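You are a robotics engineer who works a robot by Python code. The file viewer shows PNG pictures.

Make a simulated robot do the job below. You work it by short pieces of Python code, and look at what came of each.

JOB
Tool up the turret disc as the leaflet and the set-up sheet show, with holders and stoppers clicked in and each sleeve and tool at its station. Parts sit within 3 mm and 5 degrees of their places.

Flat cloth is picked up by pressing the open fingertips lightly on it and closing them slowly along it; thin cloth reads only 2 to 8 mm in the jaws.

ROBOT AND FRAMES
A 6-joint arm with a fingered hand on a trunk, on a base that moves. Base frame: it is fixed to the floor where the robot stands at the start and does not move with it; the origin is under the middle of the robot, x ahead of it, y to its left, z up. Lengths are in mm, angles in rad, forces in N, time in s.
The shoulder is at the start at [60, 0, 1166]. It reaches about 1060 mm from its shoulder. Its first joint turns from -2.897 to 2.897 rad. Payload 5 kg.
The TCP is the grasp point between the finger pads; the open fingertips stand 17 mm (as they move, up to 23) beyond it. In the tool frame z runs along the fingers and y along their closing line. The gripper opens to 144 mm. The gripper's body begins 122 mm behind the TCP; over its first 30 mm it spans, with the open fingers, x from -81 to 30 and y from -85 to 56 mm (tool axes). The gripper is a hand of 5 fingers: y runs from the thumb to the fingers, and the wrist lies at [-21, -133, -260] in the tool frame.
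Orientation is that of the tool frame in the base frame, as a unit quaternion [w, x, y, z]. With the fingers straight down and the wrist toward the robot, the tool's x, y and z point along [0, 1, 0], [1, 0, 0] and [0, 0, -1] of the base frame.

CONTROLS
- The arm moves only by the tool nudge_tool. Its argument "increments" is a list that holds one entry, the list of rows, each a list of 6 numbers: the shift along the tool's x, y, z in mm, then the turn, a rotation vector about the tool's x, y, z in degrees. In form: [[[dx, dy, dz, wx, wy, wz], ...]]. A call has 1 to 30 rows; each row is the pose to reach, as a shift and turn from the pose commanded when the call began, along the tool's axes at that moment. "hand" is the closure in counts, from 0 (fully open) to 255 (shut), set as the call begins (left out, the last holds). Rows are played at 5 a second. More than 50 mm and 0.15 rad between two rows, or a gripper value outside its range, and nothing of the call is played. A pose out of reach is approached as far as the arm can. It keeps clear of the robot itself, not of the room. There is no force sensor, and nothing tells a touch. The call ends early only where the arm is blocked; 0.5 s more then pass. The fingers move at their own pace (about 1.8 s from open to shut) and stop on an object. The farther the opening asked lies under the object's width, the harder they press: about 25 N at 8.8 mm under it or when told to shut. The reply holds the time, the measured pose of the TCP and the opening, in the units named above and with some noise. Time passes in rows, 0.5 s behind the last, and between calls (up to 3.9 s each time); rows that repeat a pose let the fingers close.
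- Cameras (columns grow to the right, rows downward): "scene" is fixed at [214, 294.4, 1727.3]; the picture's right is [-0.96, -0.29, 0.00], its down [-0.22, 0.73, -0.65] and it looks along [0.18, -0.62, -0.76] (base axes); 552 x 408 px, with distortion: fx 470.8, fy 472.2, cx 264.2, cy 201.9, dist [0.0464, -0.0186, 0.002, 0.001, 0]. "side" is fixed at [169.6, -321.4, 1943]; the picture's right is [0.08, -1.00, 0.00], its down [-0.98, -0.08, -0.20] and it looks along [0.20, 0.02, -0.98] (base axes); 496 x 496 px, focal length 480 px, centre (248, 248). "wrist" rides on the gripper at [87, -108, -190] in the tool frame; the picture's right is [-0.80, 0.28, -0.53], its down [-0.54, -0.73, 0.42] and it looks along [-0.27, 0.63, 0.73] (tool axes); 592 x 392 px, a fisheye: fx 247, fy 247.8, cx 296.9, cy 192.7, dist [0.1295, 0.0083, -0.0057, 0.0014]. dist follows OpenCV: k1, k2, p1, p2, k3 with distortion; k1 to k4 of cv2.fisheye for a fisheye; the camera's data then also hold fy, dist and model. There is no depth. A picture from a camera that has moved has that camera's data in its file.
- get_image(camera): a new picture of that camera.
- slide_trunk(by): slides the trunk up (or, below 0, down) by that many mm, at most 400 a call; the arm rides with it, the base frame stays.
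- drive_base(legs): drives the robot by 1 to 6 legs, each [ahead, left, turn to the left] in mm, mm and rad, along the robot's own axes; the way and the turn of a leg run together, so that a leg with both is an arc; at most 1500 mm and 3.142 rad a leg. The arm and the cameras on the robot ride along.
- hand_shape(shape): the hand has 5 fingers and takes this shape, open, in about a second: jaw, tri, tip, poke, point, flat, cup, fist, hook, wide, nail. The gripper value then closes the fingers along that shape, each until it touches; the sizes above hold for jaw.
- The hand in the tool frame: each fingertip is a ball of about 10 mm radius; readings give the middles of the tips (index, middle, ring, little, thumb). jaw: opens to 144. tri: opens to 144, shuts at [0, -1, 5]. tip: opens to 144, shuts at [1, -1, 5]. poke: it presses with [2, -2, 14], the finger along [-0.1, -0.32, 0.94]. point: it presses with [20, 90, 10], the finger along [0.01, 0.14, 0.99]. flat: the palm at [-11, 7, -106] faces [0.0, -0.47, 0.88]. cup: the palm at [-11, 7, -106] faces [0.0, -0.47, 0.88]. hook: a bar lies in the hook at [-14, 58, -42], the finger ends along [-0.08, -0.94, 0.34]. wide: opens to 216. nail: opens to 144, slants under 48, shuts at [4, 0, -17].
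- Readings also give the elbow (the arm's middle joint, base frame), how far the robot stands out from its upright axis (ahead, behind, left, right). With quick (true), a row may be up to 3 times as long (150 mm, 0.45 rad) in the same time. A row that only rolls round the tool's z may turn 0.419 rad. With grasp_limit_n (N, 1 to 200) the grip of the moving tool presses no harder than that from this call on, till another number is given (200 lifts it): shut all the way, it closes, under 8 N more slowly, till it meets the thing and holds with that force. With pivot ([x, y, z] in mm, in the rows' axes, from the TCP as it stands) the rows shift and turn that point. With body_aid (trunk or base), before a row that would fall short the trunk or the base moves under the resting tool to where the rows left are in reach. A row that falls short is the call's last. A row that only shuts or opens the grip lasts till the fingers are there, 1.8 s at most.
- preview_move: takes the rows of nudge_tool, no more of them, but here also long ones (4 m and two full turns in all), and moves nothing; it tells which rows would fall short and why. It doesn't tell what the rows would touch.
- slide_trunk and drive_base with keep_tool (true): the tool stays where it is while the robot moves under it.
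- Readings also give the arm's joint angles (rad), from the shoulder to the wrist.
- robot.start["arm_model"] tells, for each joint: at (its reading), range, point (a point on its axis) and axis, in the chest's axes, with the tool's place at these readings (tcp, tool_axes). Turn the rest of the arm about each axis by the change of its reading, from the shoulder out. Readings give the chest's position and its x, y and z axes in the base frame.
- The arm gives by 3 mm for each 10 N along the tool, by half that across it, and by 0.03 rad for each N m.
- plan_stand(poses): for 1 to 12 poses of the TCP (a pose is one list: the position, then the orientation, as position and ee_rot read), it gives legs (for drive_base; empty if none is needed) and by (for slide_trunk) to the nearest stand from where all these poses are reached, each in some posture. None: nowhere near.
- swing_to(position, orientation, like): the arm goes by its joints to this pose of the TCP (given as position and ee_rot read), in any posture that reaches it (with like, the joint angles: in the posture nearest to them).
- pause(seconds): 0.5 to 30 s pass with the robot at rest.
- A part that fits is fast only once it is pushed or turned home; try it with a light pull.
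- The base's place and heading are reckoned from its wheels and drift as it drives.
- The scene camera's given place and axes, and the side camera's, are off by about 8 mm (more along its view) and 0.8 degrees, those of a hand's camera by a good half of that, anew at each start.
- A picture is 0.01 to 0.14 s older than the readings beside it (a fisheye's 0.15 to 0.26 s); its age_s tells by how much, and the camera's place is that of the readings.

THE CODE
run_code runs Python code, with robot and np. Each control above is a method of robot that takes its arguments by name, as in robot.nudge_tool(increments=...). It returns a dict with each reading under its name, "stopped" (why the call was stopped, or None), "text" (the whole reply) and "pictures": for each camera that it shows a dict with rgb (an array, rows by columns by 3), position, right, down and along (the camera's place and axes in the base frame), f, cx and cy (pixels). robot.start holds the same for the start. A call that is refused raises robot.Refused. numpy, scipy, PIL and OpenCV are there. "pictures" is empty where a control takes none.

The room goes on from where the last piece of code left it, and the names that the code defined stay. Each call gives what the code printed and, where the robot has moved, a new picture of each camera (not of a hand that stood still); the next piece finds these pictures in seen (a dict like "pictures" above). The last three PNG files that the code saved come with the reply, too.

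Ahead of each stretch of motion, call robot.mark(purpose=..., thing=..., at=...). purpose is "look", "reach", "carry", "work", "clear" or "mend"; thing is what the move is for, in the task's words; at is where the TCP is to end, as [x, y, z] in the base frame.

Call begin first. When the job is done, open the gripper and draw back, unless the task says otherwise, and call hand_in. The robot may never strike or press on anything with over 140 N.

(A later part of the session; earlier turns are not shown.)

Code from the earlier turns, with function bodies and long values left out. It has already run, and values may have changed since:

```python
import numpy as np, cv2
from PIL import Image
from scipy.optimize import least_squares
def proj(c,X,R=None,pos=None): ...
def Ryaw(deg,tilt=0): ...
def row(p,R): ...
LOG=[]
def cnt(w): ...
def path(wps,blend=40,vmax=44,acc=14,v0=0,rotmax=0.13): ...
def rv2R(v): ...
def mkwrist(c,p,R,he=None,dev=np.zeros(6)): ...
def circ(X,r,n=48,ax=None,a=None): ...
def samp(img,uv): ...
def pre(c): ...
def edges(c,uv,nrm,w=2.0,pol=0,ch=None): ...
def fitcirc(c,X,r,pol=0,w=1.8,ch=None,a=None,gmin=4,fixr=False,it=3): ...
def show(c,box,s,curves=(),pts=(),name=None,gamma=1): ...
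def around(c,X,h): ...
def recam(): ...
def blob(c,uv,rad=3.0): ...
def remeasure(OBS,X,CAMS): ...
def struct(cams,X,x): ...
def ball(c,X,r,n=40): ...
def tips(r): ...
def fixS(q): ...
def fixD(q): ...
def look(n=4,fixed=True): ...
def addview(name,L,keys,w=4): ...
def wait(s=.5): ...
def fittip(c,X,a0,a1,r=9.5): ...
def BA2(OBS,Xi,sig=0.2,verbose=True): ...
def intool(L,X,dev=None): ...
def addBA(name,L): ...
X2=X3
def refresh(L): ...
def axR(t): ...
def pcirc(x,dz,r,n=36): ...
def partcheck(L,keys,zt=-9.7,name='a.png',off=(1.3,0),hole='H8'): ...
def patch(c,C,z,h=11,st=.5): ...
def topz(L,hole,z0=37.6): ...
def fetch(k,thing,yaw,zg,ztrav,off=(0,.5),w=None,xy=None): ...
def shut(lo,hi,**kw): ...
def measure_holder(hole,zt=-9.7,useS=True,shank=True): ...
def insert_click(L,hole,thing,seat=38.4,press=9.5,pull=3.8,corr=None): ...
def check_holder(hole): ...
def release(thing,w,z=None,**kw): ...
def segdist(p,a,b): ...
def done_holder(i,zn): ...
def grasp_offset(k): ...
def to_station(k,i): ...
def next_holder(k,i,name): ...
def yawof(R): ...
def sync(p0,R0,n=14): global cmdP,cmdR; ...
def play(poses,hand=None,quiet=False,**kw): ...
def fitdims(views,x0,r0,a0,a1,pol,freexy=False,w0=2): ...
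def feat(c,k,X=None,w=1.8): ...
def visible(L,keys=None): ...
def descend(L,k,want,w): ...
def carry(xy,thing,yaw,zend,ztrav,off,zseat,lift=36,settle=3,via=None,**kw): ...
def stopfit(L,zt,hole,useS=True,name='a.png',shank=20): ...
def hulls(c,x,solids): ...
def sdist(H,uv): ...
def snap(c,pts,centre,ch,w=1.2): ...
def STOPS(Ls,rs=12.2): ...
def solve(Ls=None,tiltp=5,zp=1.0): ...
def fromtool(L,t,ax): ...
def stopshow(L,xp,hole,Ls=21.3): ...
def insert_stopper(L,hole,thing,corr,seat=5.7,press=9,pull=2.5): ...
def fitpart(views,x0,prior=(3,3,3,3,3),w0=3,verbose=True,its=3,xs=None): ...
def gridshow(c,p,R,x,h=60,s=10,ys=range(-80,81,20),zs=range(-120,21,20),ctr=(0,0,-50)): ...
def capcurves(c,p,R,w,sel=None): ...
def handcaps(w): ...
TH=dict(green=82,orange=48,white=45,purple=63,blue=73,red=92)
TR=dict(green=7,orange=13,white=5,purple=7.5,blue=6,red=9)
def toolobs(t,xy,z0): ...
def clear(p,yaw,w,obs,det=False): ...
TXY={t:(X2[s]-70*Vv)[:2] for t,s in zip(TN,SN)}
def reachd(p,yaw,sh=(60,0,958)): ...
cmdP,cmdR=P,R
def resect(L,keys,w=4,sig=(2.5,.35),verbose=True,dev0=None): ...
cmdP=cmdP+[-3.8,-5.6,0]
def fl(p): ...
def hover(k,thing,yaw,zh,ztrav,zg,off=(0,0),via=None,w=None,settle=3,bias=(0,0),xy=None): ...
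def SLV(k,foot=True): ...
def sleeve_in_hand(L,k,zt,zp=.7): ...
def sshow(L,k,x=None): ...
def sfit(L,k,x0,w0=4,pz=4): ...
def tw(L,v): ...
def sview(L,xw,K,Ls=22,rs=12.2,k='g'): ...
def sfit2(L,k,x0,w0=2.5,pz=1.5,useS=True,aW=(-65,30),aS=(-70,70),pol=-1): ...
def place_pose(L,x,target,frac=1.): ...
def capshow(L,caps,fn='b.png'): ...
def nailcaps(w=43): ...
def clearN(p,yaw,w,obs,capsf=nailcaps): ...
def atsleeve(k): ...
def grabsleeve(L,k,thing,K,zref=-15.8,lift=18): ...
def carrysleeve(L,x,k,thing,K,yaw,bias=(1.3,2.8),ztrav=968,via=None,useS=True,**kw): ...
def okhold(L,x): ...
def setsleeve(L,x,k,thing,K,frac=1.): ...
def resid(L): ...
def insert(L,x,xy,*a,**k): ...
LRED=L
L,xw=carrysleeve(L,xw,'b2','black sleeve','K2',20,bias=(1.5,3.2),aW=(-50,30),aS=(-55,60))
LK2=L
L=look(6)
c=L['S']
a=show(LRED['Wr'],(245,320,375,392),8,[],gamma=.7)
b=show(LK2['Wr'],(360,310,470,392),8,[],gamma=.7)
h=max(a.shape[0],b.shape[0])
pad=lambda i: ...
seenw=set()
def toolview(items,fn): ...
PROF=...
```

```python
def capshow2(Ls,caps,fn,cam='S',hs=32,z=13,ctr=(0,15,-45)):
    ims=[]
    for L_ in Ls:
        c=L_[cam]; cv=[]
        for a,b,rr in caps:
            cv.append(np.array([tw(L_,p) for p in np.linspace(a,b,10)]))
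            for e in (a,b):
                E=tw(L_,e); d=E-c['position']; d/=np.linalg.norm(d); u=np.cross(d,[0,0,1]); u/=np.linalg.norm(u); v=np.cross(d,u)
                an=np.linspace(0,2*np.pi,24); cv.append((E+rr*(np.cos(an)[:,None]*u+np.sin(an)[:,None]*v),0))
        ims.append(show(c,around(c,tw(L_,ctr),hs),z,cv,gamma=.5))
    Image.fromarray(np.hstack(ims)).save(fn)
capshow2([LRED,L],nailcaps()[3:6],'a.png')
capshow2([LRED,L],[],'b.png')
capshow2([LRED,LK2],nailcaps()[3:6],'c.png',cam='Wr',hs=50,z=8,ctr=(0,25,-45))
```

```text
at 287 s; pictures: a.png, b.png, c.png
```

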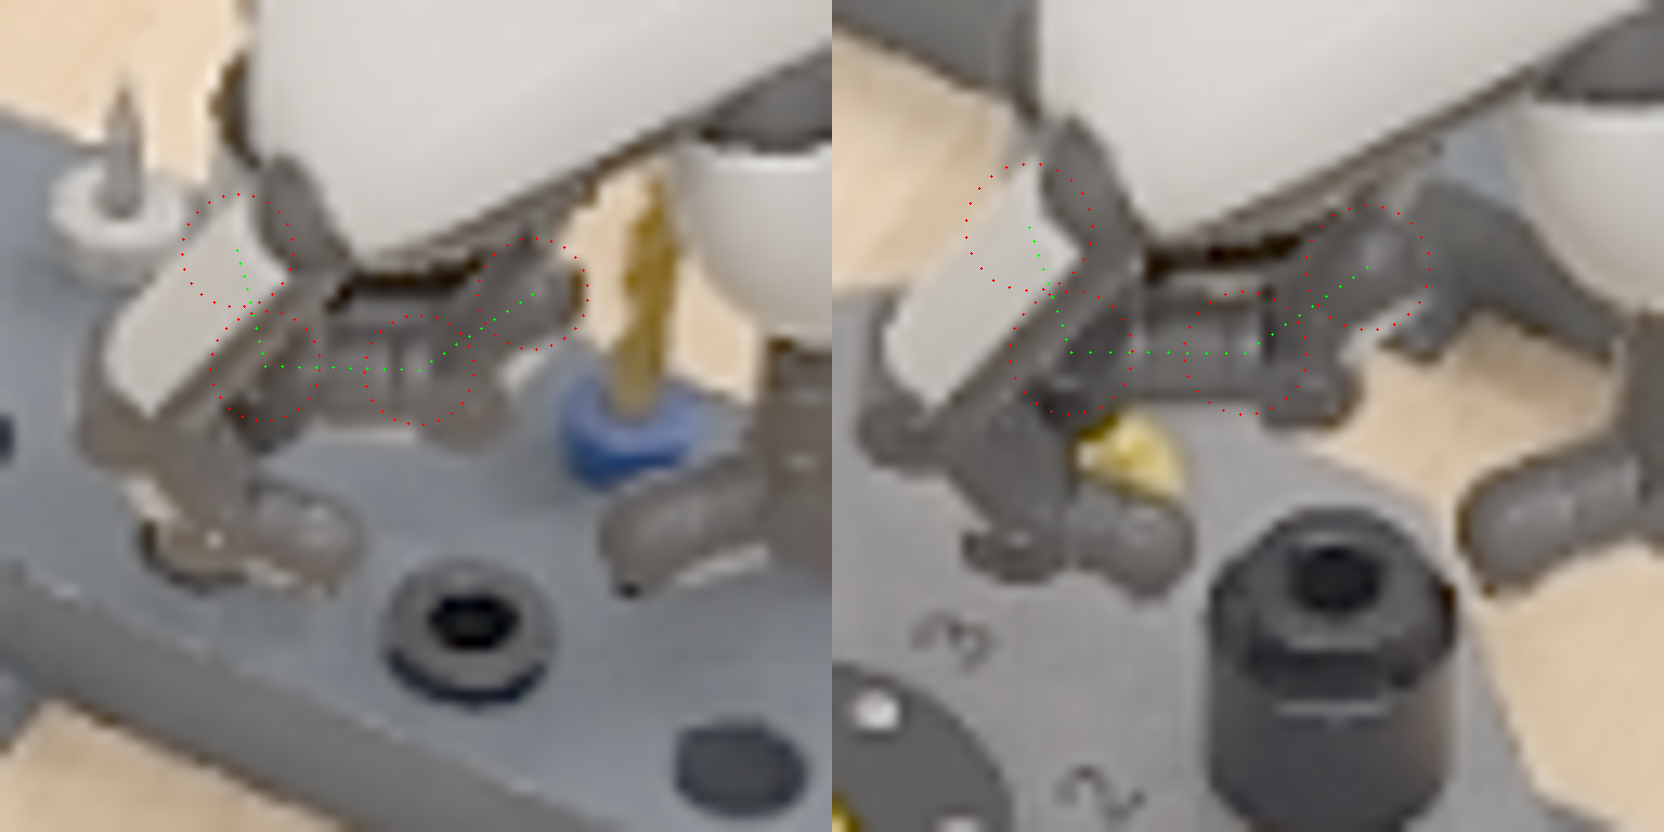

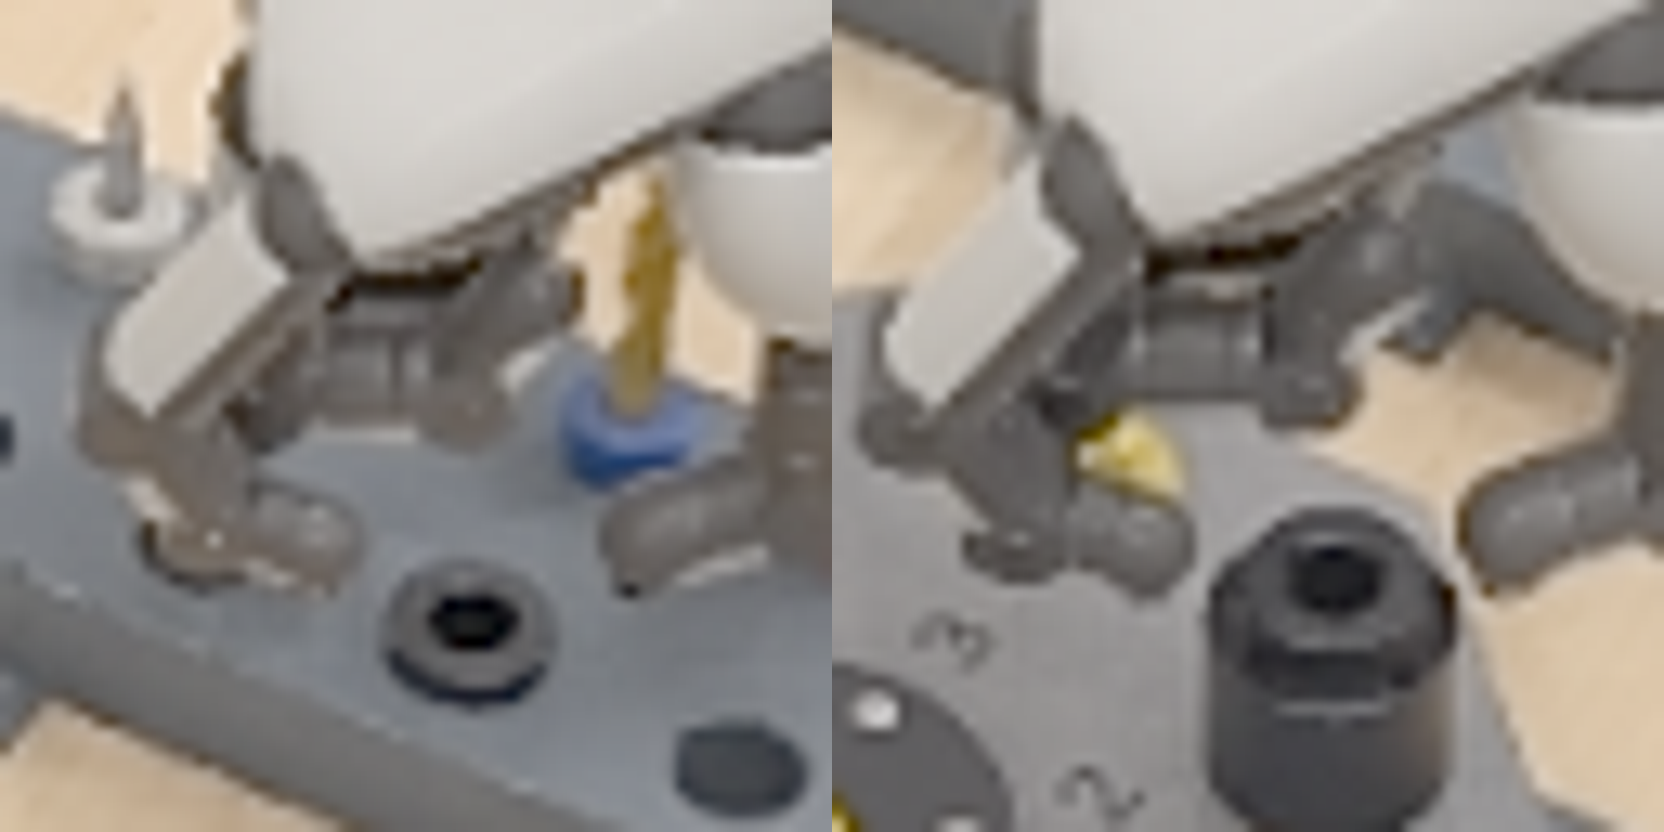

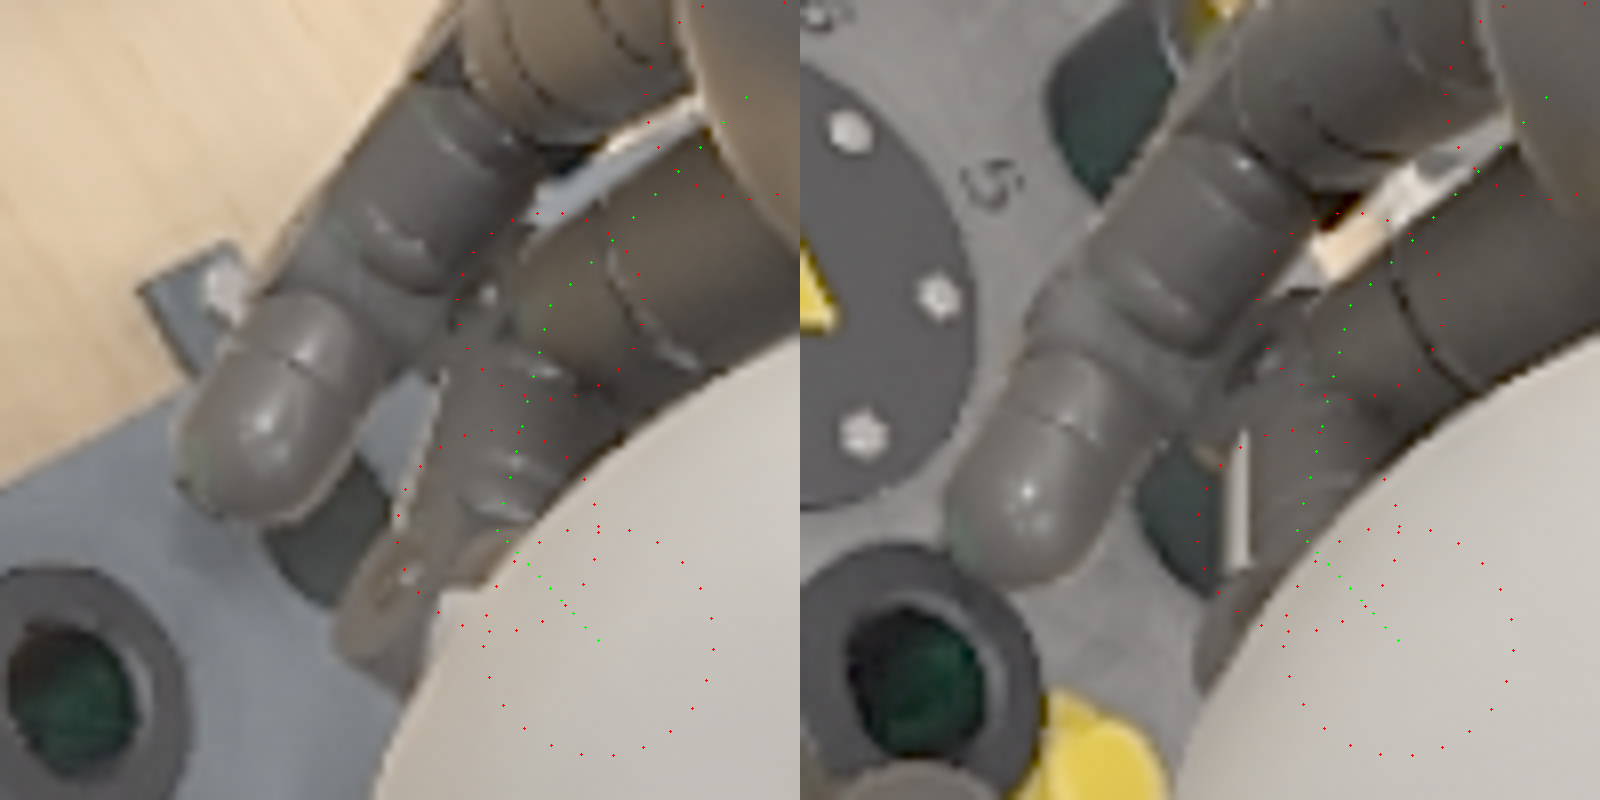

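```python
TR.update(green=6.6,white=5,blue=5,purple=6.6,red=8.5,orange=13)
ST={'green':4,'blue':5,'orange':6,'red':2,'white':1,'purple':8}
HG={'green':36,'blue':34,'orange':24.5,'red':40,'white':25,'purple':32}
SH=np.array([6,-194,958.])
def wristd(p,yaw):
    w=p+Ryaw(yaw)@np.array([-21,-133,-260.]); return np.hypot(*(w-SH)[:2]),np.linalg.norm(w-SH)
order=['green','blue','orange','red','white','purple']
def table(order):
  for i,t in enumerate(order):
    obs=[o for u in order[i+1:] for o in toolobs(u,TXY[u],853.5)]
    p=np.r_[TXY[t],853.5+HG[t]+5]
    print(t,'pick ',' '.join('%d:%.0f/%.0f'%(y,min([99]+[clearN(p+[0,0,h],y,w,obs,handcaps)[0] for h in range(0,90,10) for w in (10,40)]),wristd(p+[0,0,110],y)[1]) for y in (-75,-60,-45,-30,-15,0,15,30,45)))
    obs=[o for u in order[:i] for o in toolobs(u,X2['K%d'%ST[u]][:2],929.5)]
    p=np.r_[X2['K%d'%ST[t]][:2],929.5+HG[t]+5]
    print(t,'place',' '.join('%d:%.0f/%.0f'%(y,min([99]+[clearN(p+[0,0,h],y,w,obs,handcaps)[0] for h in range(0,90,10) for w in (10,40)]),wristd(p,y)[0]) for y in (-75,-60,-45,-30,-15,0,15,30,45)))
table(order)
```

```text
green pick  -75:27/695 -60:18/686 -45:9/687 -30:1/697 -15:-2/717 0:1/743 15:9/773 30:18/806 45:27/838
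green place -75:99/487 -60:99/464 -45:99/450 -30:99/448 -15:99/458 0:99/478 15:99/506 30:99/539 45:99/574
blue pick  -75:11/518 -60:12/517 -45:-0/526 -30:-10/543 -15:-6/568 0:-10/596 15:-0/627 30:9/657 45:18/685
blue place -75:7/522 -60:3/495 -45:9/477 -30:13/469 -15:20/473 0:32/488 15:32/513 30:24/543 45:18/578
orange pick  -75:27/642 -60:20/634 -45:13/637 -30:7/649 -15:4/670 0:8/697 15:14/728 30:21/760 45:28/792
orange place -75:-6/508 -60:3/478 -45:12/455 -30:8/442 -15:4/440 0:10/451 15:14/471 30:21/500 45:33/533
red pick  -75:74/486 -60:61/488 -45:51/500 -30:46/519 -15:40/544 0:38/573 15:46/602 30:55/631 45:49/658
red place -75:94/343 -60:80/320 -45:71/308 -30:67/309 -15:60/322 0:58/346 15:66/377 30:68/411 45:62/446
white pick  -75:24/595 -60:20/590 -45:13/594 -30:5/608 -15:2/630 0:4/658 15:12/689 30:20/721 45:27/751
white place -75:-10/321 -60:-0/293 -45:5/273 -30:-2/266 -15:-8/272 0:-0/290 15:3/318 30:12/351 45:25/386
purple pick  -75:99/556 -60:99/553 -45:99/559 -30:99/575 -15:99/598 0:99/626 15:99/657 30:99/688 45:99/717
purple place -75:31/372 -60:38/340 -45:41/315 -30:45/299 -15:48/297 0:41/307 15:34/328 30:28/358 45:23/391
at 287 s; pictures: none, as the robot has not moved
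```

```python
table(['orange','blue','green','purple','white','red'])
```

```text
orange pick  -75:17/642 -60:10/634 -45:-2/637 -30:-10/649 -15:-6/670 0:-10/697 15:-3/728 30:-10/760 45:-6/792
orange place -75:99/508 -60:99/478 -45:99/455 -30:99/442 -15:99/440 0:99/451 15:99/471 30:99/500 45:99/533
blue pick  -75:11/518 -60:12/517 -45:-0/526 -30:-10/543 -15:-6/568 0:-10/596 15:-0/627 30:9/657 45:18/685
blue place -75:15/522 -60:20/495 -45:28/477 -30:38/469 -15:48/473 0:46/488 15:42/513 30:36/543 45:26/578
green pick  -75:79/695 -60:77/686 -45:71/687 -30:66/697 -15:64/717 0:66/743 15:72/773 30:78/806 45:85/838
green place -75:39/487 -60:47/464 -45:49/450 -30:45/448 -15:40/458 0:32/478 15:18/506 30:6/539 45:5/574
purple pick  -75:20/556 -60:14/553 -45:3/559 -30:-4/575 -15:-0/598 0:-8/626 15:2/657 30:14/688 45:20/717
purple place -75:90/372 -60:78/340 -45:69/315 -30:66/299 -15:59/297 0:58/307 15:64/328 30:73/358 45:68/391
white pick  -75:99/595 -60:99/590 -45:99/594 -30:99/608 -15:99/630 0:99/658 15:99/689 30:99/721 45:99/751
white place -75:37/321 -60:45/293 -45:45/273 -30:41/266 -15:36/272 0:29/290 15:16/318 30:4/351 45:4/386
red pick  -75:99/486 -60:99/488 -45:99/500 -30:99/519 -15:99/544 0:99/573 15:99/602 30:99/631 45:99/658
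red place -75:25/343 -60:30/320 -45:38/308 -30:45/309 -15:52/322 0:50/346 15:46/377 30:42/411 45:35/446
at 287 s; pictures: none, as the robot has not moved
```

```python
ZT=853.5; CH=11.2; ZS=929.6
def allobs(skip=()):
    o=[ob for u in INTRAY if u not in skip for ob in toolobs(u,TXY[u],ZT)]
    o+=[ob for u in ONDISC if u not in skip for ob in toolobs(u,X2['S%d'%ST[u]][:2],ZS)]
    o+=[(X2['H%d'%j][:2],882,930,23) for j in (1,2,4,5,6,8)]
    return o
def pathclear(ps,w,obs,held=None):
    caps=handcaps(w); best=(1e9,); bh=(1e9,)
    pts=np.concatenate([np.linspace(a,b,8) for a,b,r in caps]); rad=np.concatenate([[r]*8 for a,b,r in caps])
    prev=(cmdP,cmdR)
    for n,(p,R) in enumerate(ps):
        for f in (.33,.67,1):
            pp=prev[0]+(p-prev[0])*f; P=pp+pts@R.T
            for j,(xy,z0,z1,ro) in enumerate(obs):
                d=np.hypot(np.maximum(np.linalg.norm(P[:,:2]-xy,axis=1)-ro,0),np.maximum(P[:,2]-z1,0))-rad
                if d.min()<best[0]: best=(round(d.min(),1),n,int(d.argmin()//8),j)
                if held is not None:
                    for dz,rr in held:
                        dh=np.hypot(max(np.linalg.norm(pp[:2]-xy)-ro-rr,0),max(pp[2]-dz-z1,0))
                        if dh<bh[0]: bh=(round(dh,1),n,j)
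        prev=(p,R)
    return best,bh
INTRAY=['orange','blue','green','white','red','purple']; ONDISC=[]
NAME={'orange':'orange countersink','blue':'blue twist drill','green':'green reamer','white':'white centre drill','red':'red twist drill','purple':'purple thread tap'}
def gotool(t,yaw,w,off,zup,ztrav=None,via=None,bias=(1.5,3.3),dz=8,go=True):
    R=Ryaw(yaw); zg=ZT+HG[t]+5; G=np.r_[TXY[t]-np.array(bias),zg+dz]-R@np.r_[off,0]
    ztrav=ztrav or zup
    up=[(np.r_[cmdP[:2],zup],cmdR,32)] if zup>cmdP[2]+3 else []
    wp=up+([via] if via else [])+[(np.r_[G[:2],ztrav],R),(G+[0,0,8],R,24),(G,R,7)]
    ps=path(wp,blend=([14] if up else [])+([70] if via else [])+[18,3]); ps=ps+ps[-1:]*3
    c=pathclear([(p+np.r_[bias,0],R_) for p,R_ in ps],w,allobs()); print(len(ps),'rows; clearance',c[0])
    if not go: return ps
    assert c[0][0]>2.5
    robot.mark(purpose='reach',thing=NAME[t],at=fl(np.r_[G[:2],zg]))
    return play(ps,hand=cnt(w))
robot.mark(purpose='clear',thing='black sleeve',at=fl([402,-445,975]))
r=play(path([(cmdP+[0,0,28],cmdR,25),(np.array([402,-445,975.]),Ryaw(12))],blend=14))
robot.mark(purpose='reach',thing=NAME['orange'],at=fl(np.r_[TXY['orange'],ZT+30]))
r=robot.hand_shape(shape='tri'); r['cmdP']=cmdP.copy(); r['cmdR']=cmdR.copy(); LOG.append(r); print(r['gripper_width'],r['fingertips'])
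ps=gotool('orange',-70,42,(0,.5),965,go=False)
print(robot.preview_move(increments=[[row(p,R) for p,R in ps[:30]]])['text'][:400])
```

```text
t 288.8 pos [405.7, -438.6, 976.1] cmd [ 402. -445.  975.] d [3.7 6.4 1.1] rot err [0.16 0.02 0.02] w 42.2 stop None
   tips [2.2, 31.5, -15.9] [-12.2, -6.2, -67.7] [1.7, -33.5, -18.0] q [0.824, -0.124, 0.0, 1.977, 0.318, 1.208, -1.635] chest [-52.9, -194.1, 956.8]
   !! joints allow a turn about the tool's z of: [4.712, -1.222]
135.5 [[10.9, 79.6, 4.3], [-13.8, 72.7, 6.4], [-34.9, -9.2, -79.4], [-52.3, -11.6, -87.7], [1.2, -81.2, 3.9]]
20 rows; clearance (np.float64(7.5), 15, 12, 1)
every row is in reach
fingertips at the last pose, as now bent (base frame): [[518.0, -776.0, 886.0], [495.0, -784.0, 885.0], [442.0, -706.0, 970.0], [426.0, -711.0, 979.0], [450.0, -625.0, 888.0]]
at 290 s; pictures: scene, wrist, side
```

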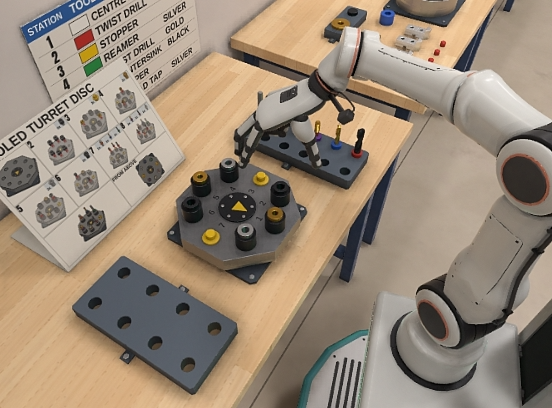

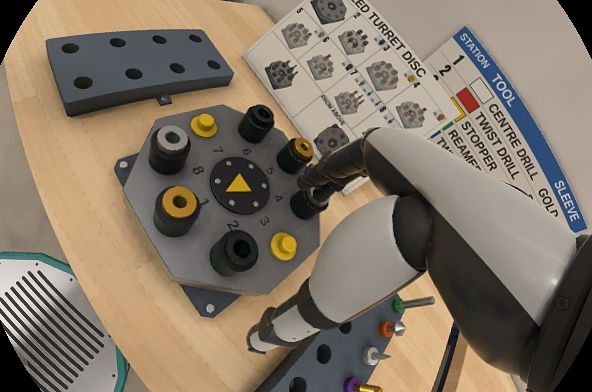

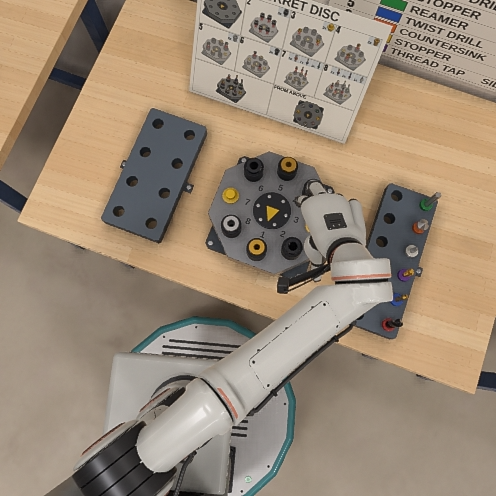

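```python
def fitT(views,x0,prior=(3,3,3,3,3),w0=3,its=3,verbose=True):
    """views: (cam,features); feature ('c',dz,r,a0,a1,pol) circle or ('s',z0,z1,r,side,pol) side line"""
    x=np.array(x0,float)
    for it in range(its):
        M=[]; R=axR(x[3:])
        for c,fs in views:
            v=R.T@(c['position']-x[:3]); az=np.arctan2(v[1],v[0])
            for f in fs:
                if f[0]=='c':
                    _,dz,rr,a0,a1,pol=f; a=az+np.radians(np.arange(a0,a1,7.5 if rr>8 else 15))
                    loc=circ([0,0,dz],rr,a=a); l2=circ([0,0,dz],rr,a=a+.01); l3=circ([0,0,dz],rr+1,a=a)
                else:
                    _,z0,z1,rr,side,pol=f; zz=np.arange(z0,z1+.1,1.5); a=az+side*np.arccos(rr/np.hypot(v[0],v[1])); e=np.array([np.cos(a),np.sin(a),0])
                    loc=e*rr+zz[:,None]*np.array([0,0,1.]); l2=loc+[0,0,.1]; l3=loc+e
                uv=proj(c,loc@R.T+x[:3]); t=proj(c,l2@R.T+x[:3])-uv
                n=np.stack([t[:,1],-t[:,0]],1); n/=np.linalg.norm(n,axis=1)[:,None]
                n*=np.sign((n*(proj(c,l3@R.T+x[:3])-uv)).sum(1))[:,None]
                ww=(w0 if it==0 else 1.3)*(1 if c.get('model')=='fisheye' else .6)+.3
                d,g=edges(c,uv,n,ww,pol if np.isscalar(pol) else 0,None if np.isscalar(pol) else pol); m=g>3
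                if m.sum()>1: M.append((c,loc[m],(uv+n*d[:,None])[m],n[m],f))
        def fn(y,det=False):
            R=axR(y[3:]); rs=[((proj(c,loc@R.T+y[:3])-u)*n).sum(1) for c,loc,u,n,_ in M]
            if det: return rs
            e=np.concatenate(rs)/.35; e=np.sign(e)*1.2*np.sqrt(np.log1p((e/1.2)**2))
            return np.r_[.6*e,(y-x0)/np.array(prior)]
        x=least_squares(fn,x).x
    if verbose: print('tool',x.round(2),' '.join('%s%g/%g n%d %.2f/%.2f;'%(m[4][0],m[4][1],m[4][4] if m[4][0]=='s' else m[4][2],len(r),np.median(r),np.median(np.abs(r-np.median(r)))) for m,r in zip(M,fn(x,True))))
    return x,M
def tshow(L,x,prof,M=None,S=None,box=(225,195,345,315),z=7,dzc=0,hs=26,fn='a.png',gamma=.6):
    ims=[]
    for c,bx,zz in ((L['Wr'],box,z),(L['S'],around(L['S'],x[:3]+[0,0,dzc],hs),int((box[3]-box[1])*z/(2*hs)))):
        cv=[pcirc(x,h,rr,20) for h,rr in prof]
        if S is not None: xs=np.r_[X2[S],0,0]; cv+=[pcirc(xs,.5,16.8,24),pcirc(xs,0,{1:6.4,5:6.4,4:8.1,8:8.1,2:9.9,6:9.9}[int(S[1])],12)]
        im=show(c,bx,zz,cv,gamma=gamma).copy()
        for m in (M or []):
            if m[0] is c:
                for u in m[2]: cv2.circle(im,(int((u[0]+.5-bx[0])*zz),int((u[1]+.5-bx[1])*zz)),1,(255,0,0),-1)
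        ims.append(im)
    h=max(i.shape[0] for i in ims); Image.fromarray(np.hstack([np.pad(i,((0,h-i.shape[0]),(0,0),(0,0))) for i in ims])).save(fn)
def looktool(n=4,skip=()):
    L=look(n); rd=L['rd']; d0=np.r_[np.array(rd['position'])-L['p']-[2.3,2.2,0],0,0,0]
    ks=[k for k in visible(L) if k not in skip]
    if len(ks)>=5: resect(L,ks)
    if len(ks)<5 or len(L['obs'])<4:
        L['dev']=d0; L['Wr']=mkwrist(L['raw'],L['p'],L['R'],dev=d0); print('dev by reading',d0.round(2))
    return L
r=gotool('orange',-70,42,(0,.5),965)
L=looktool()
x0=np.r_[TXY['orange'],ZT+CH,0,0]
tshow(L,x0,[(0,14),(-CH,14),(20,12.7),(23,12.7),(37,.1)],dzc=10)
```

```text
20 rows; clearance (np.float64(7.5), 15, 12, 1)
t 295.2 pos [479.5, -703.7, 890.7] cmd [ 475.1 -709.4  891. ] d [ 4.4  5.7 -0.3] rot err [0.07 0.25 0.28] w 43.7 stop None
   tips [12.5, 31.0, 5.0] [-12.3, 30.7, 5.0] [-0.1, -33.3, 4.9] q [0.768, 0.382, 0.0, 1.578, -0.651, 0.742, 0.553] chest [-52.1, -193.9, 956.9]
   !! joints allow a turn about the tool's z of: [1.571, -2.094]
dev by reading [ 2.08  3.49 -0.3   0.    0.    0.  ]
at 295 s; pictures: scene, wrist, side, a.png
```

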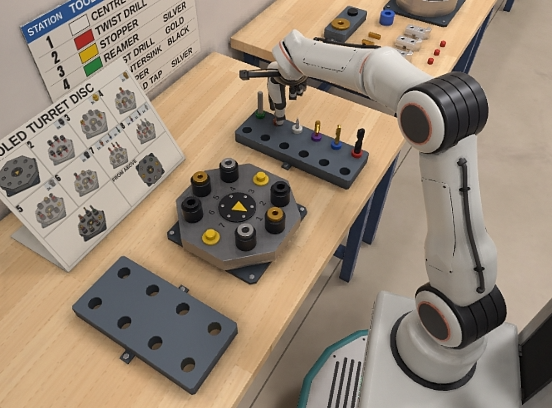

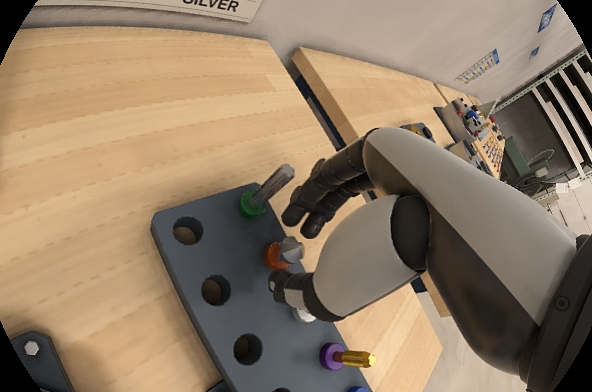

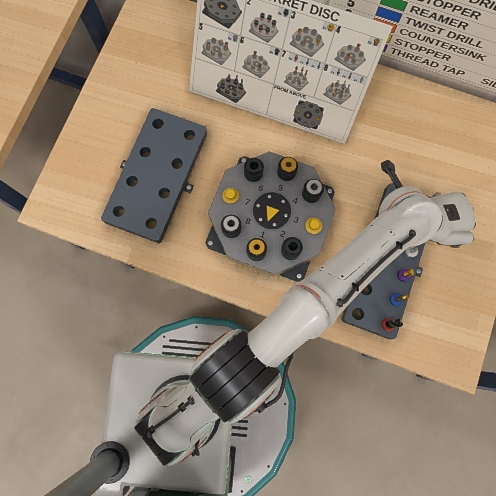

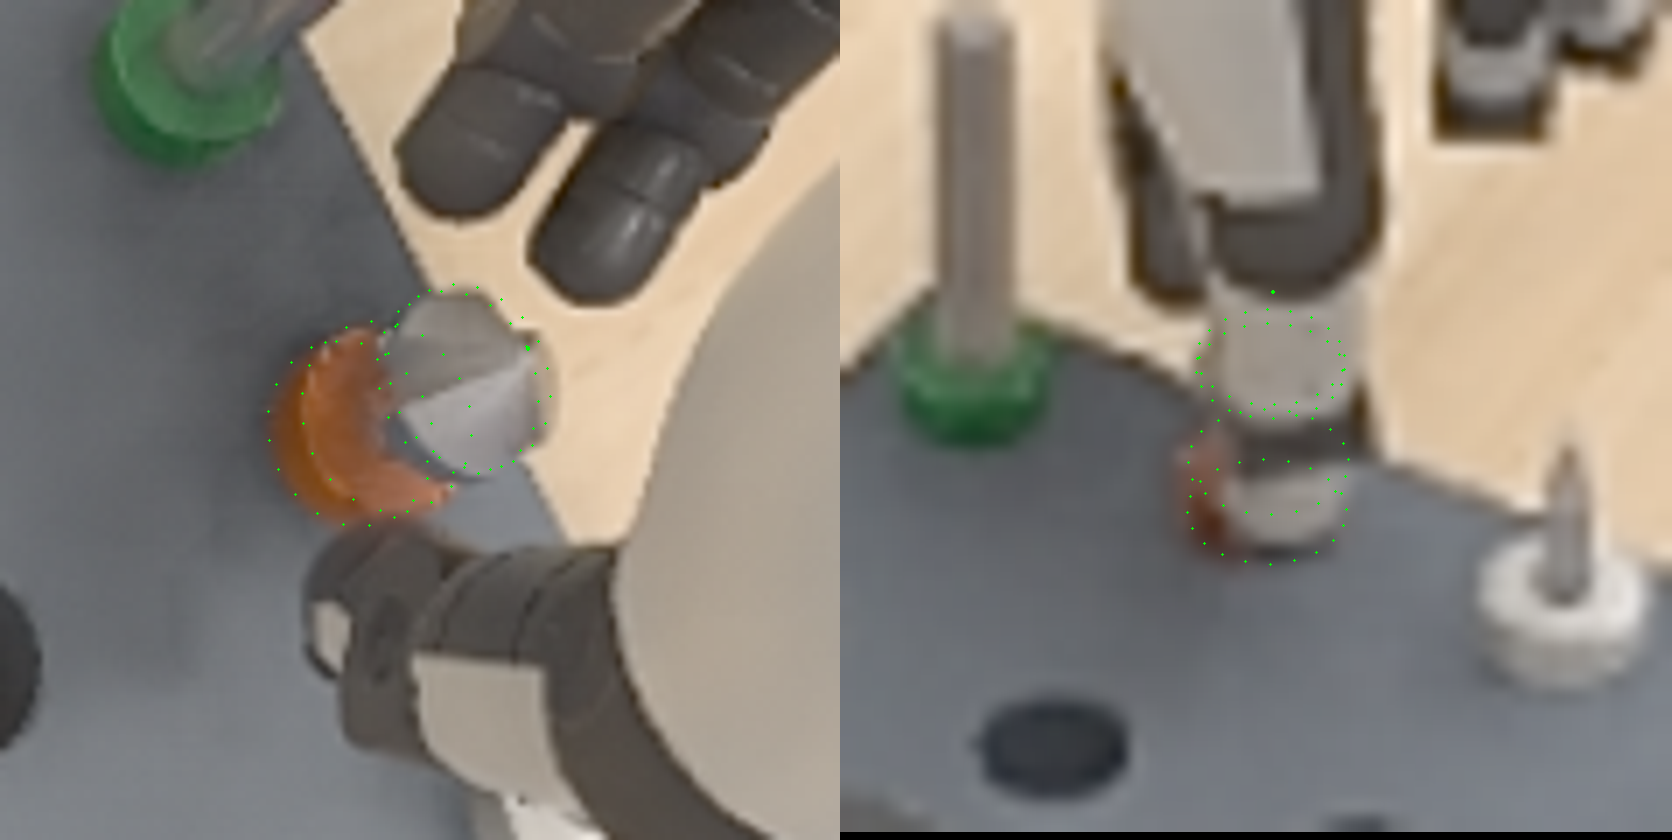

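```python
def COL(a=(-110,110),f=(-75,75)): return [('c',0,14,*a,0),('c',-CH+.5,14,*f,0)]
x,M=fitT([(L['Wr'],COL())],x0,prior=(3,3,.3,.2,.2),w0=2.5); print((x-x0).round(2),'in tool',intool(L,x[:3]).round(2))
xg,Mg=fitT([(L['Wr'],COL())],np.r_[TXY['green'],ZT+CH,0,0],prior=(3,3,.3,.2,.2),w0=2.5); print(xg[:2]-TXY['green'])
xp,Mp=fitT([(L['Wr'],COL())],np.r_[TXY['purple'],ZT+CH,0,0],prior=(3,3,.3,.2,.2),w0=2.5); print(xp[:2]-TXY['purple'])
c=L['Wr']
a=show(c,(258,228,314,278),15,[pcirc(x,h,rr,20) for h,rr in [(0,14),(-CH,14),(20,12.7),(37,.1)]],gamma=.7); b=show(c,(258,228,314,278),15,[],gamma=.7)
Image.fromarray(np.hstack([a,b])).save('a.png')
a=show(c,(232,155,302,225),10,[pcirc(xg,h,rr,20) for h,rr in [(0,14),(-CH,14),(0,6.5),(70,6.5)]],gamma=.7); b=show(c,(312,322,382,392),10,[pcirc(xp,h,rr,20) for h,rr in [(0,14),(-CH,14),(0,6.5),(50,6.5)]],gamma=.7)
Image.fromarray(np.hstack([a,b])).save('b.png')
```

```text
tool [ 476.38 -706.34  864.67   -0.02    0.02] c0/14 n29 -0.01/0.26; c-10.7/14 n18 0.12/0.13;
[-0.42  0.22 -0.03 -0.02  0.02] in tool [-0.92  0.13 26.03]
tool [ 533.84 -722.55  864.67   -0.02    0.02] c0/14 n29 0.25/0.52; c-10.7/14 n19 0.07/0.18;
[-0.735 -0.501]
tool [ 360.86 -673.17  864.68   -0.     -0.01] c0/14 n27 0.90/0.54; c-10.7/14 n20 -0.07/0.04;
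[-0.595  0.719]
at 295 s; pictures: a.png, b.png
```

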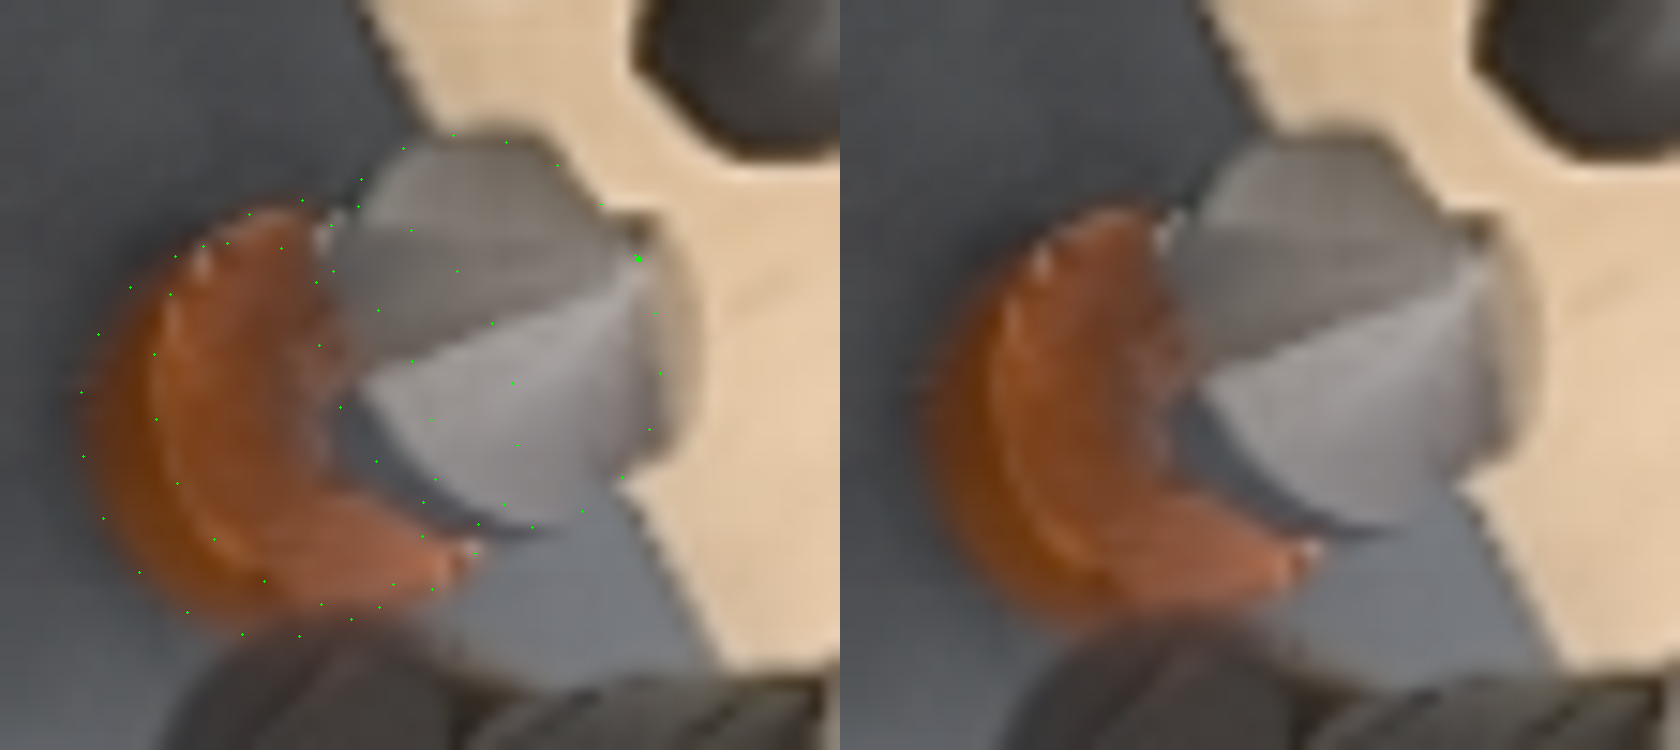

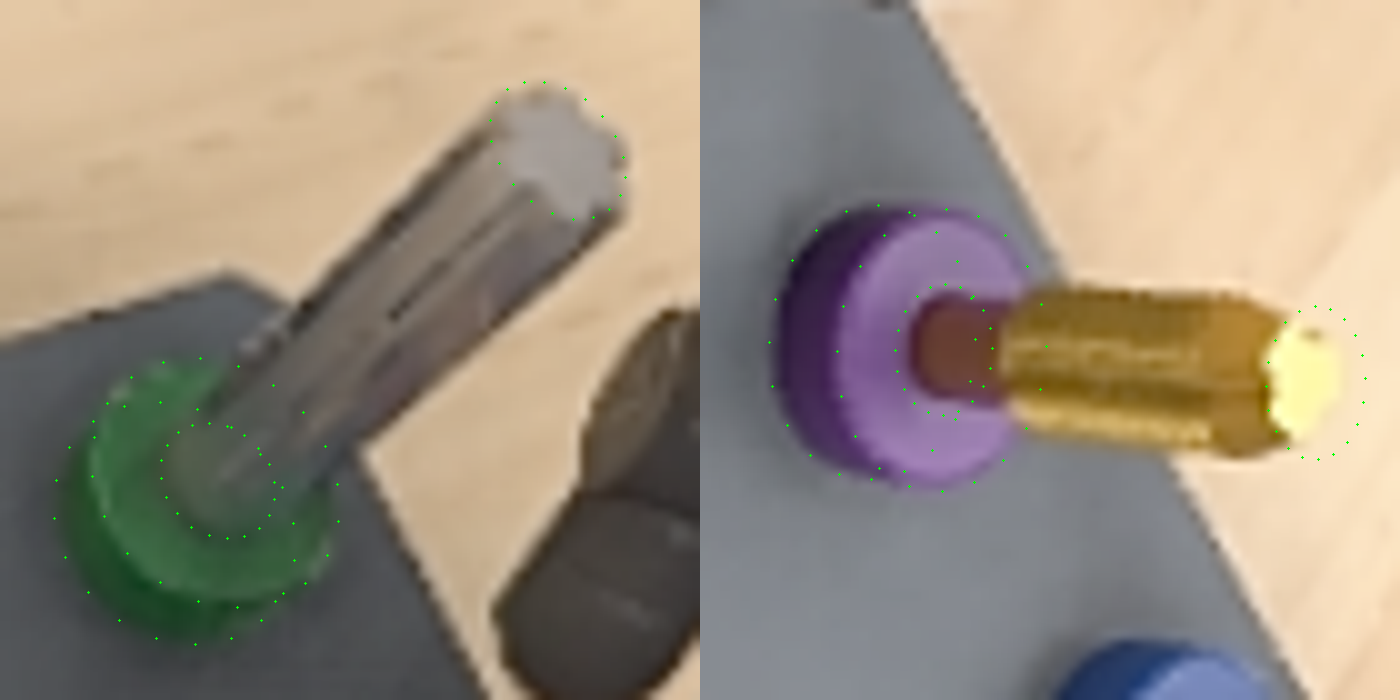

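```python
def grabtool(L,x,t,off,w,force,lift=14):
    d=cmdR@(intool(L,x[:3])-np.r_[off,5+HG[t]-CH]); print('move',d.round(2))
    play(path([(cmdP+[d[0],d[1],d[2]*.6],cmdR,4),(cmdP+d,cmdR,3)],blend=2),hand=cnt(w))
    r=play([(cmdP.copy(),cmdR)]*4,hand=255,grasp_limit_n=force)
    return r
def lifttool(t,lift=14,dxy=(0,0)):
    robot.mark(purpose='carry',thing=NAME[t],at=fl(np.r_[X2['S%d'%ST[t]][:2],ZS+HG[t]+5]))
    ps=path([(cmdP+np.r_[dxy,lift],cmdR,6)]); return play(ps+ps[-1:]*3)
HG.update(orange=26,purple=38)
TXY['orange']=x[:2].copy()
r=grabtool(L,x,'orange',(0,.3),42,12)
assert 8<r['gripper_width']<26
r=lifttool('orange')
L=looktool(3)
x,M=fitT([(L['Wr'],COL((-100,40),(-75,40)))],np.r_[tw(L,[0,.3,19]),0,0],prior=(2,2,2,3,3),w0=3); print('in tool',intool(L,x[:3]).round(2),'lifted',x[2]-ZT-CH)
tshow(L,x,[(0,14),(-CH,14),(20,12.7),(25,12.7),(37,.1)],M,box=(245,205,335,295),z=9,dzc=0)
```

```text
move [-0.92 -0.16 -6.23]
t 296.1 pos [477.9, -704.0, 884.2] cmd [ 474.2 -709.6  884.8] d [ 3.7  5.6 -0.6] rot err [0.07 0.25 0.28] w 43.7 stop None
   tips [12.5, 31.0, 5.0] [-12.3, 30.7, 5.0] [-0.1, -33.3, 4.9] q [0.768, 0.389, 0.0, 1.583, -0.653, 0.728, 0.565] chest [-52.1, -193.9, 956.9]
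   !! joints allow a turn about the tool's z of: [1.571, -2.094]
t 299.1 pos [477.5, -704.2, 884.2] cmd [ 474.2 -709.6  884.8] d [ 3.3  5.4 -0.6] rot err [0.07 0.25 0.28] w 13.6 stop None
   tips [12.4, 12.2, 5.6] [-12.3, 11.6, 4.6] [0.0, -21.0, 4.4] q [0.768, 0.389, 0.0, 1.585, -0.653, 0.726, 0.565] chest [-52.0, -194.0, 956.9]
   !! joints allow a turn about the tool's z of: [1.571, -2.094]
t 300.5 pos [477.8, -703.9, 899.5] cmd [ 474.2 -709.6  898.8] d [3.6 5.7 0.7] rot err [0.07 0.25 0.28] w 12.5 stop None
   tips [12.4, 10.8, 6.3] [-12.9, 11.1, 5.1] [0.0, -21.0, 4.4] q [0.77, 0.377, 0.0, 1.564, -0.644, 0.761, 0.531] chest [-52.0, -194.0, 956.9]
   !! joints allow a turn about the tool's z of: [1.571, -1.92]
dev by reading [1.3  3.45 0.73 0.   0.   0.  ]
tool [ 473.14 -706.7   881.21    4.23   -1.69] c0/14 n16 0.62/0.30; c-10.7/14 n16 -0.12/0.15;
in tool [-2.43 -0.25 18.29] lifted 16.514756936310665
at 301 s; pictures: scene, wrist, side, a.png
```

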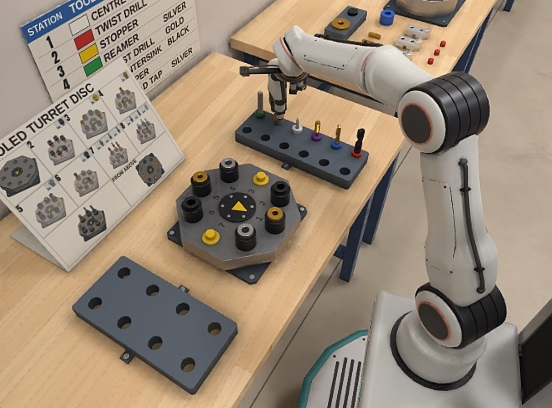

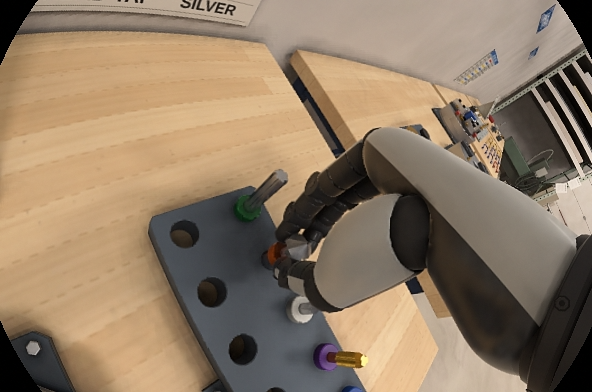

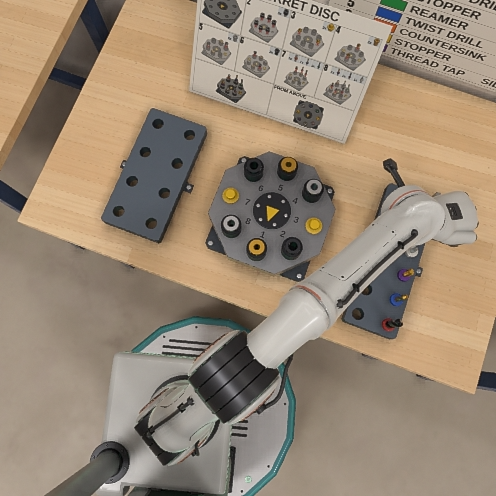

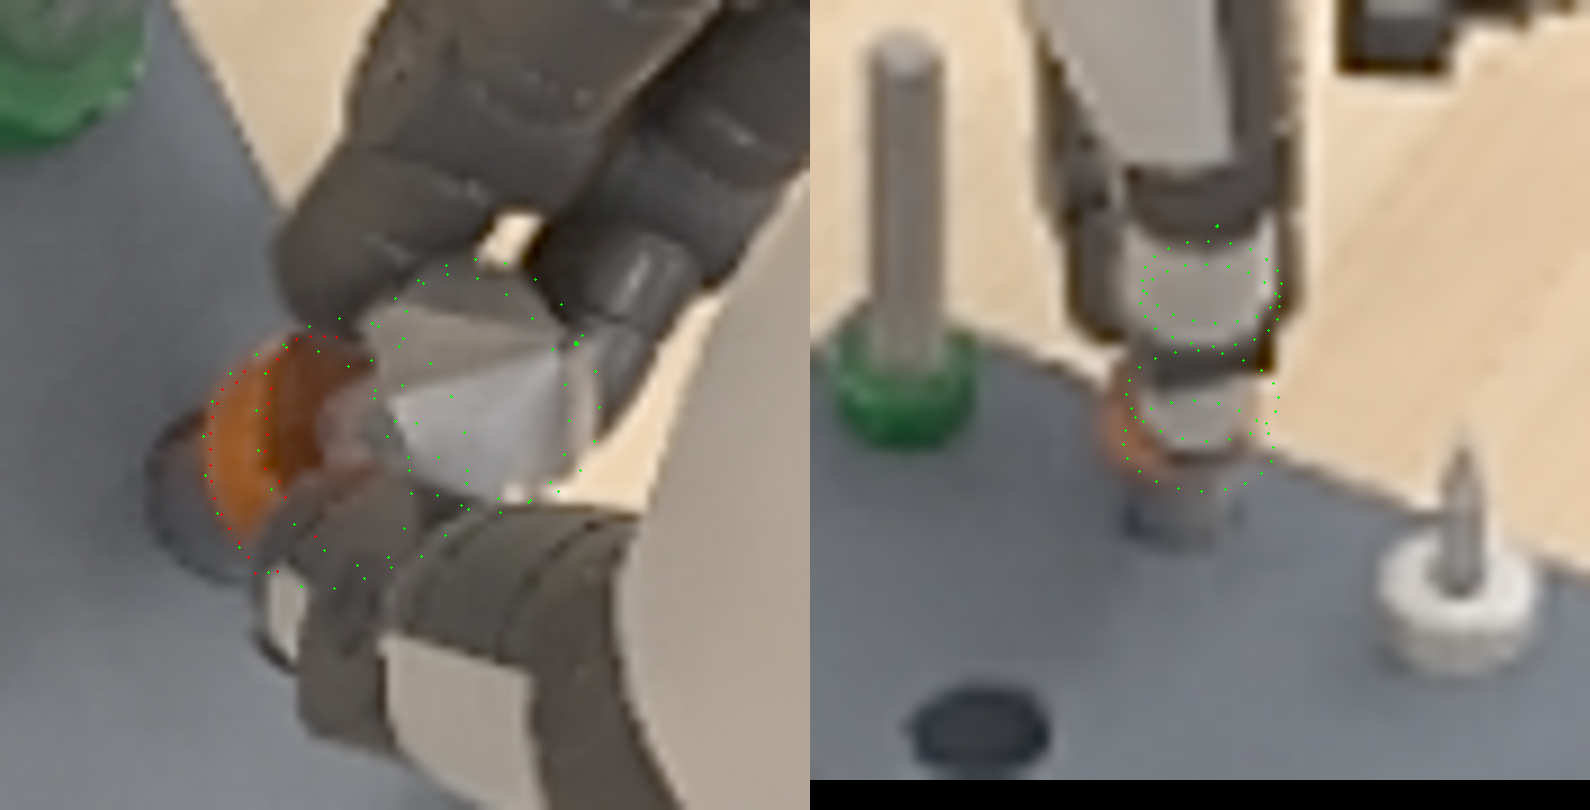

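```python
LT=30.
def carrytool(t,off,yaw,bias=(1.8,3.5),via=None,out=20,gap=9,w=10,go=True,ztrav=None):
    """off: collar top in the tool frame"""
    if t in INTRAY: INTRAY.remove(t)
    S=X2['S%d'%ST[t]]; R=Ryaw(yaw); low=off[2]+CH+LT
    T=np.r_[S[:2]-np.array(bias),929.3+low+gap]-R@np.r_[off[:2],0]; ztrav=ztrav or T[2]+9
    wp=[(cmdP+[0,0,out],cmdR,10),(np.r_[cmdP[:2],ztrav],cmdR,34)]
    if via: wp+=[(np.r_[via[0],ztrav],Ryaw(via[1]),42)]
    wp+=[(np.r_[T[:2],ztrav],R,42),(T,R,7)]
    ps=path(wp,blend=[4,30]+([70] if via else [])+[8],acc=12); ps=ps+ps[-1:]*3
    c=pathclear([(p+np.r_[bias,0],R_) for p,R_ in ps],w,allobs(),held=[(low,9),(off[2]+CH,14)]); print(len(ps),'rows; clearance',c)
    if not go: return ps
    assert c[0][0]>6 and c[1][0]>6
    robot.mark(purpose='carry',thing=NAME[t],at=fl(np.r_[T[:2],ZS+CH+off[2]]))
    return play(ps)
r=carrytool('orange',np.array([-1.5,0,18.5]),25,w=13)
L=looktool(5)
x0=np.r_[tw(L,[-1.5,0,18.5]),0,0]
tshow(L,x0,[(0,14),(-CH,14),(-CH-28,8.2)],S='S6',box=(215,215,325,315),z=8,dzc=-25,hs=25)
tshow(L,x0,[],box=(215,215,325,315),z=8,dzc=-25,hs=25,fn='b.png')
```

```text
23 rows; clearance ((np.float64(20.3), 0, 1, 3), (np.float64(8.3), 22, 14))
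t 306.0 pos [570.0, -304.6, 999.7] cmd [ 566.  -311.9  998. ] d [4.  7.3 1.7] rot err [ 0.04 -0.16  0.07] w 11.2 stop None
   tips [11.8, 11.6, 4.6] [-12.9, 11.1, 5.1] [-0.3, -19.8, 4.3] q [0.393, 0.108, 0.0, 1.669, 0.258, 1.143, -1.372] chest [-51.4, -194.6, 958.2]
   !! joints allow a turn about the tool's z of: [2.793, -1.222]
dev [ 1.43  5.24  1.31 -0.05 -0.32 -0.02] n 14 rms 0.11 ['TA', 'TB', 'TC', 'TD', 'TE', 'TF', 'm0', 'm1', 'm2', 'm3', 'm4', 'm5', 'p8', 'tr']
at 306 s; pictures: scene, wrist, side, a.png, b.png
```

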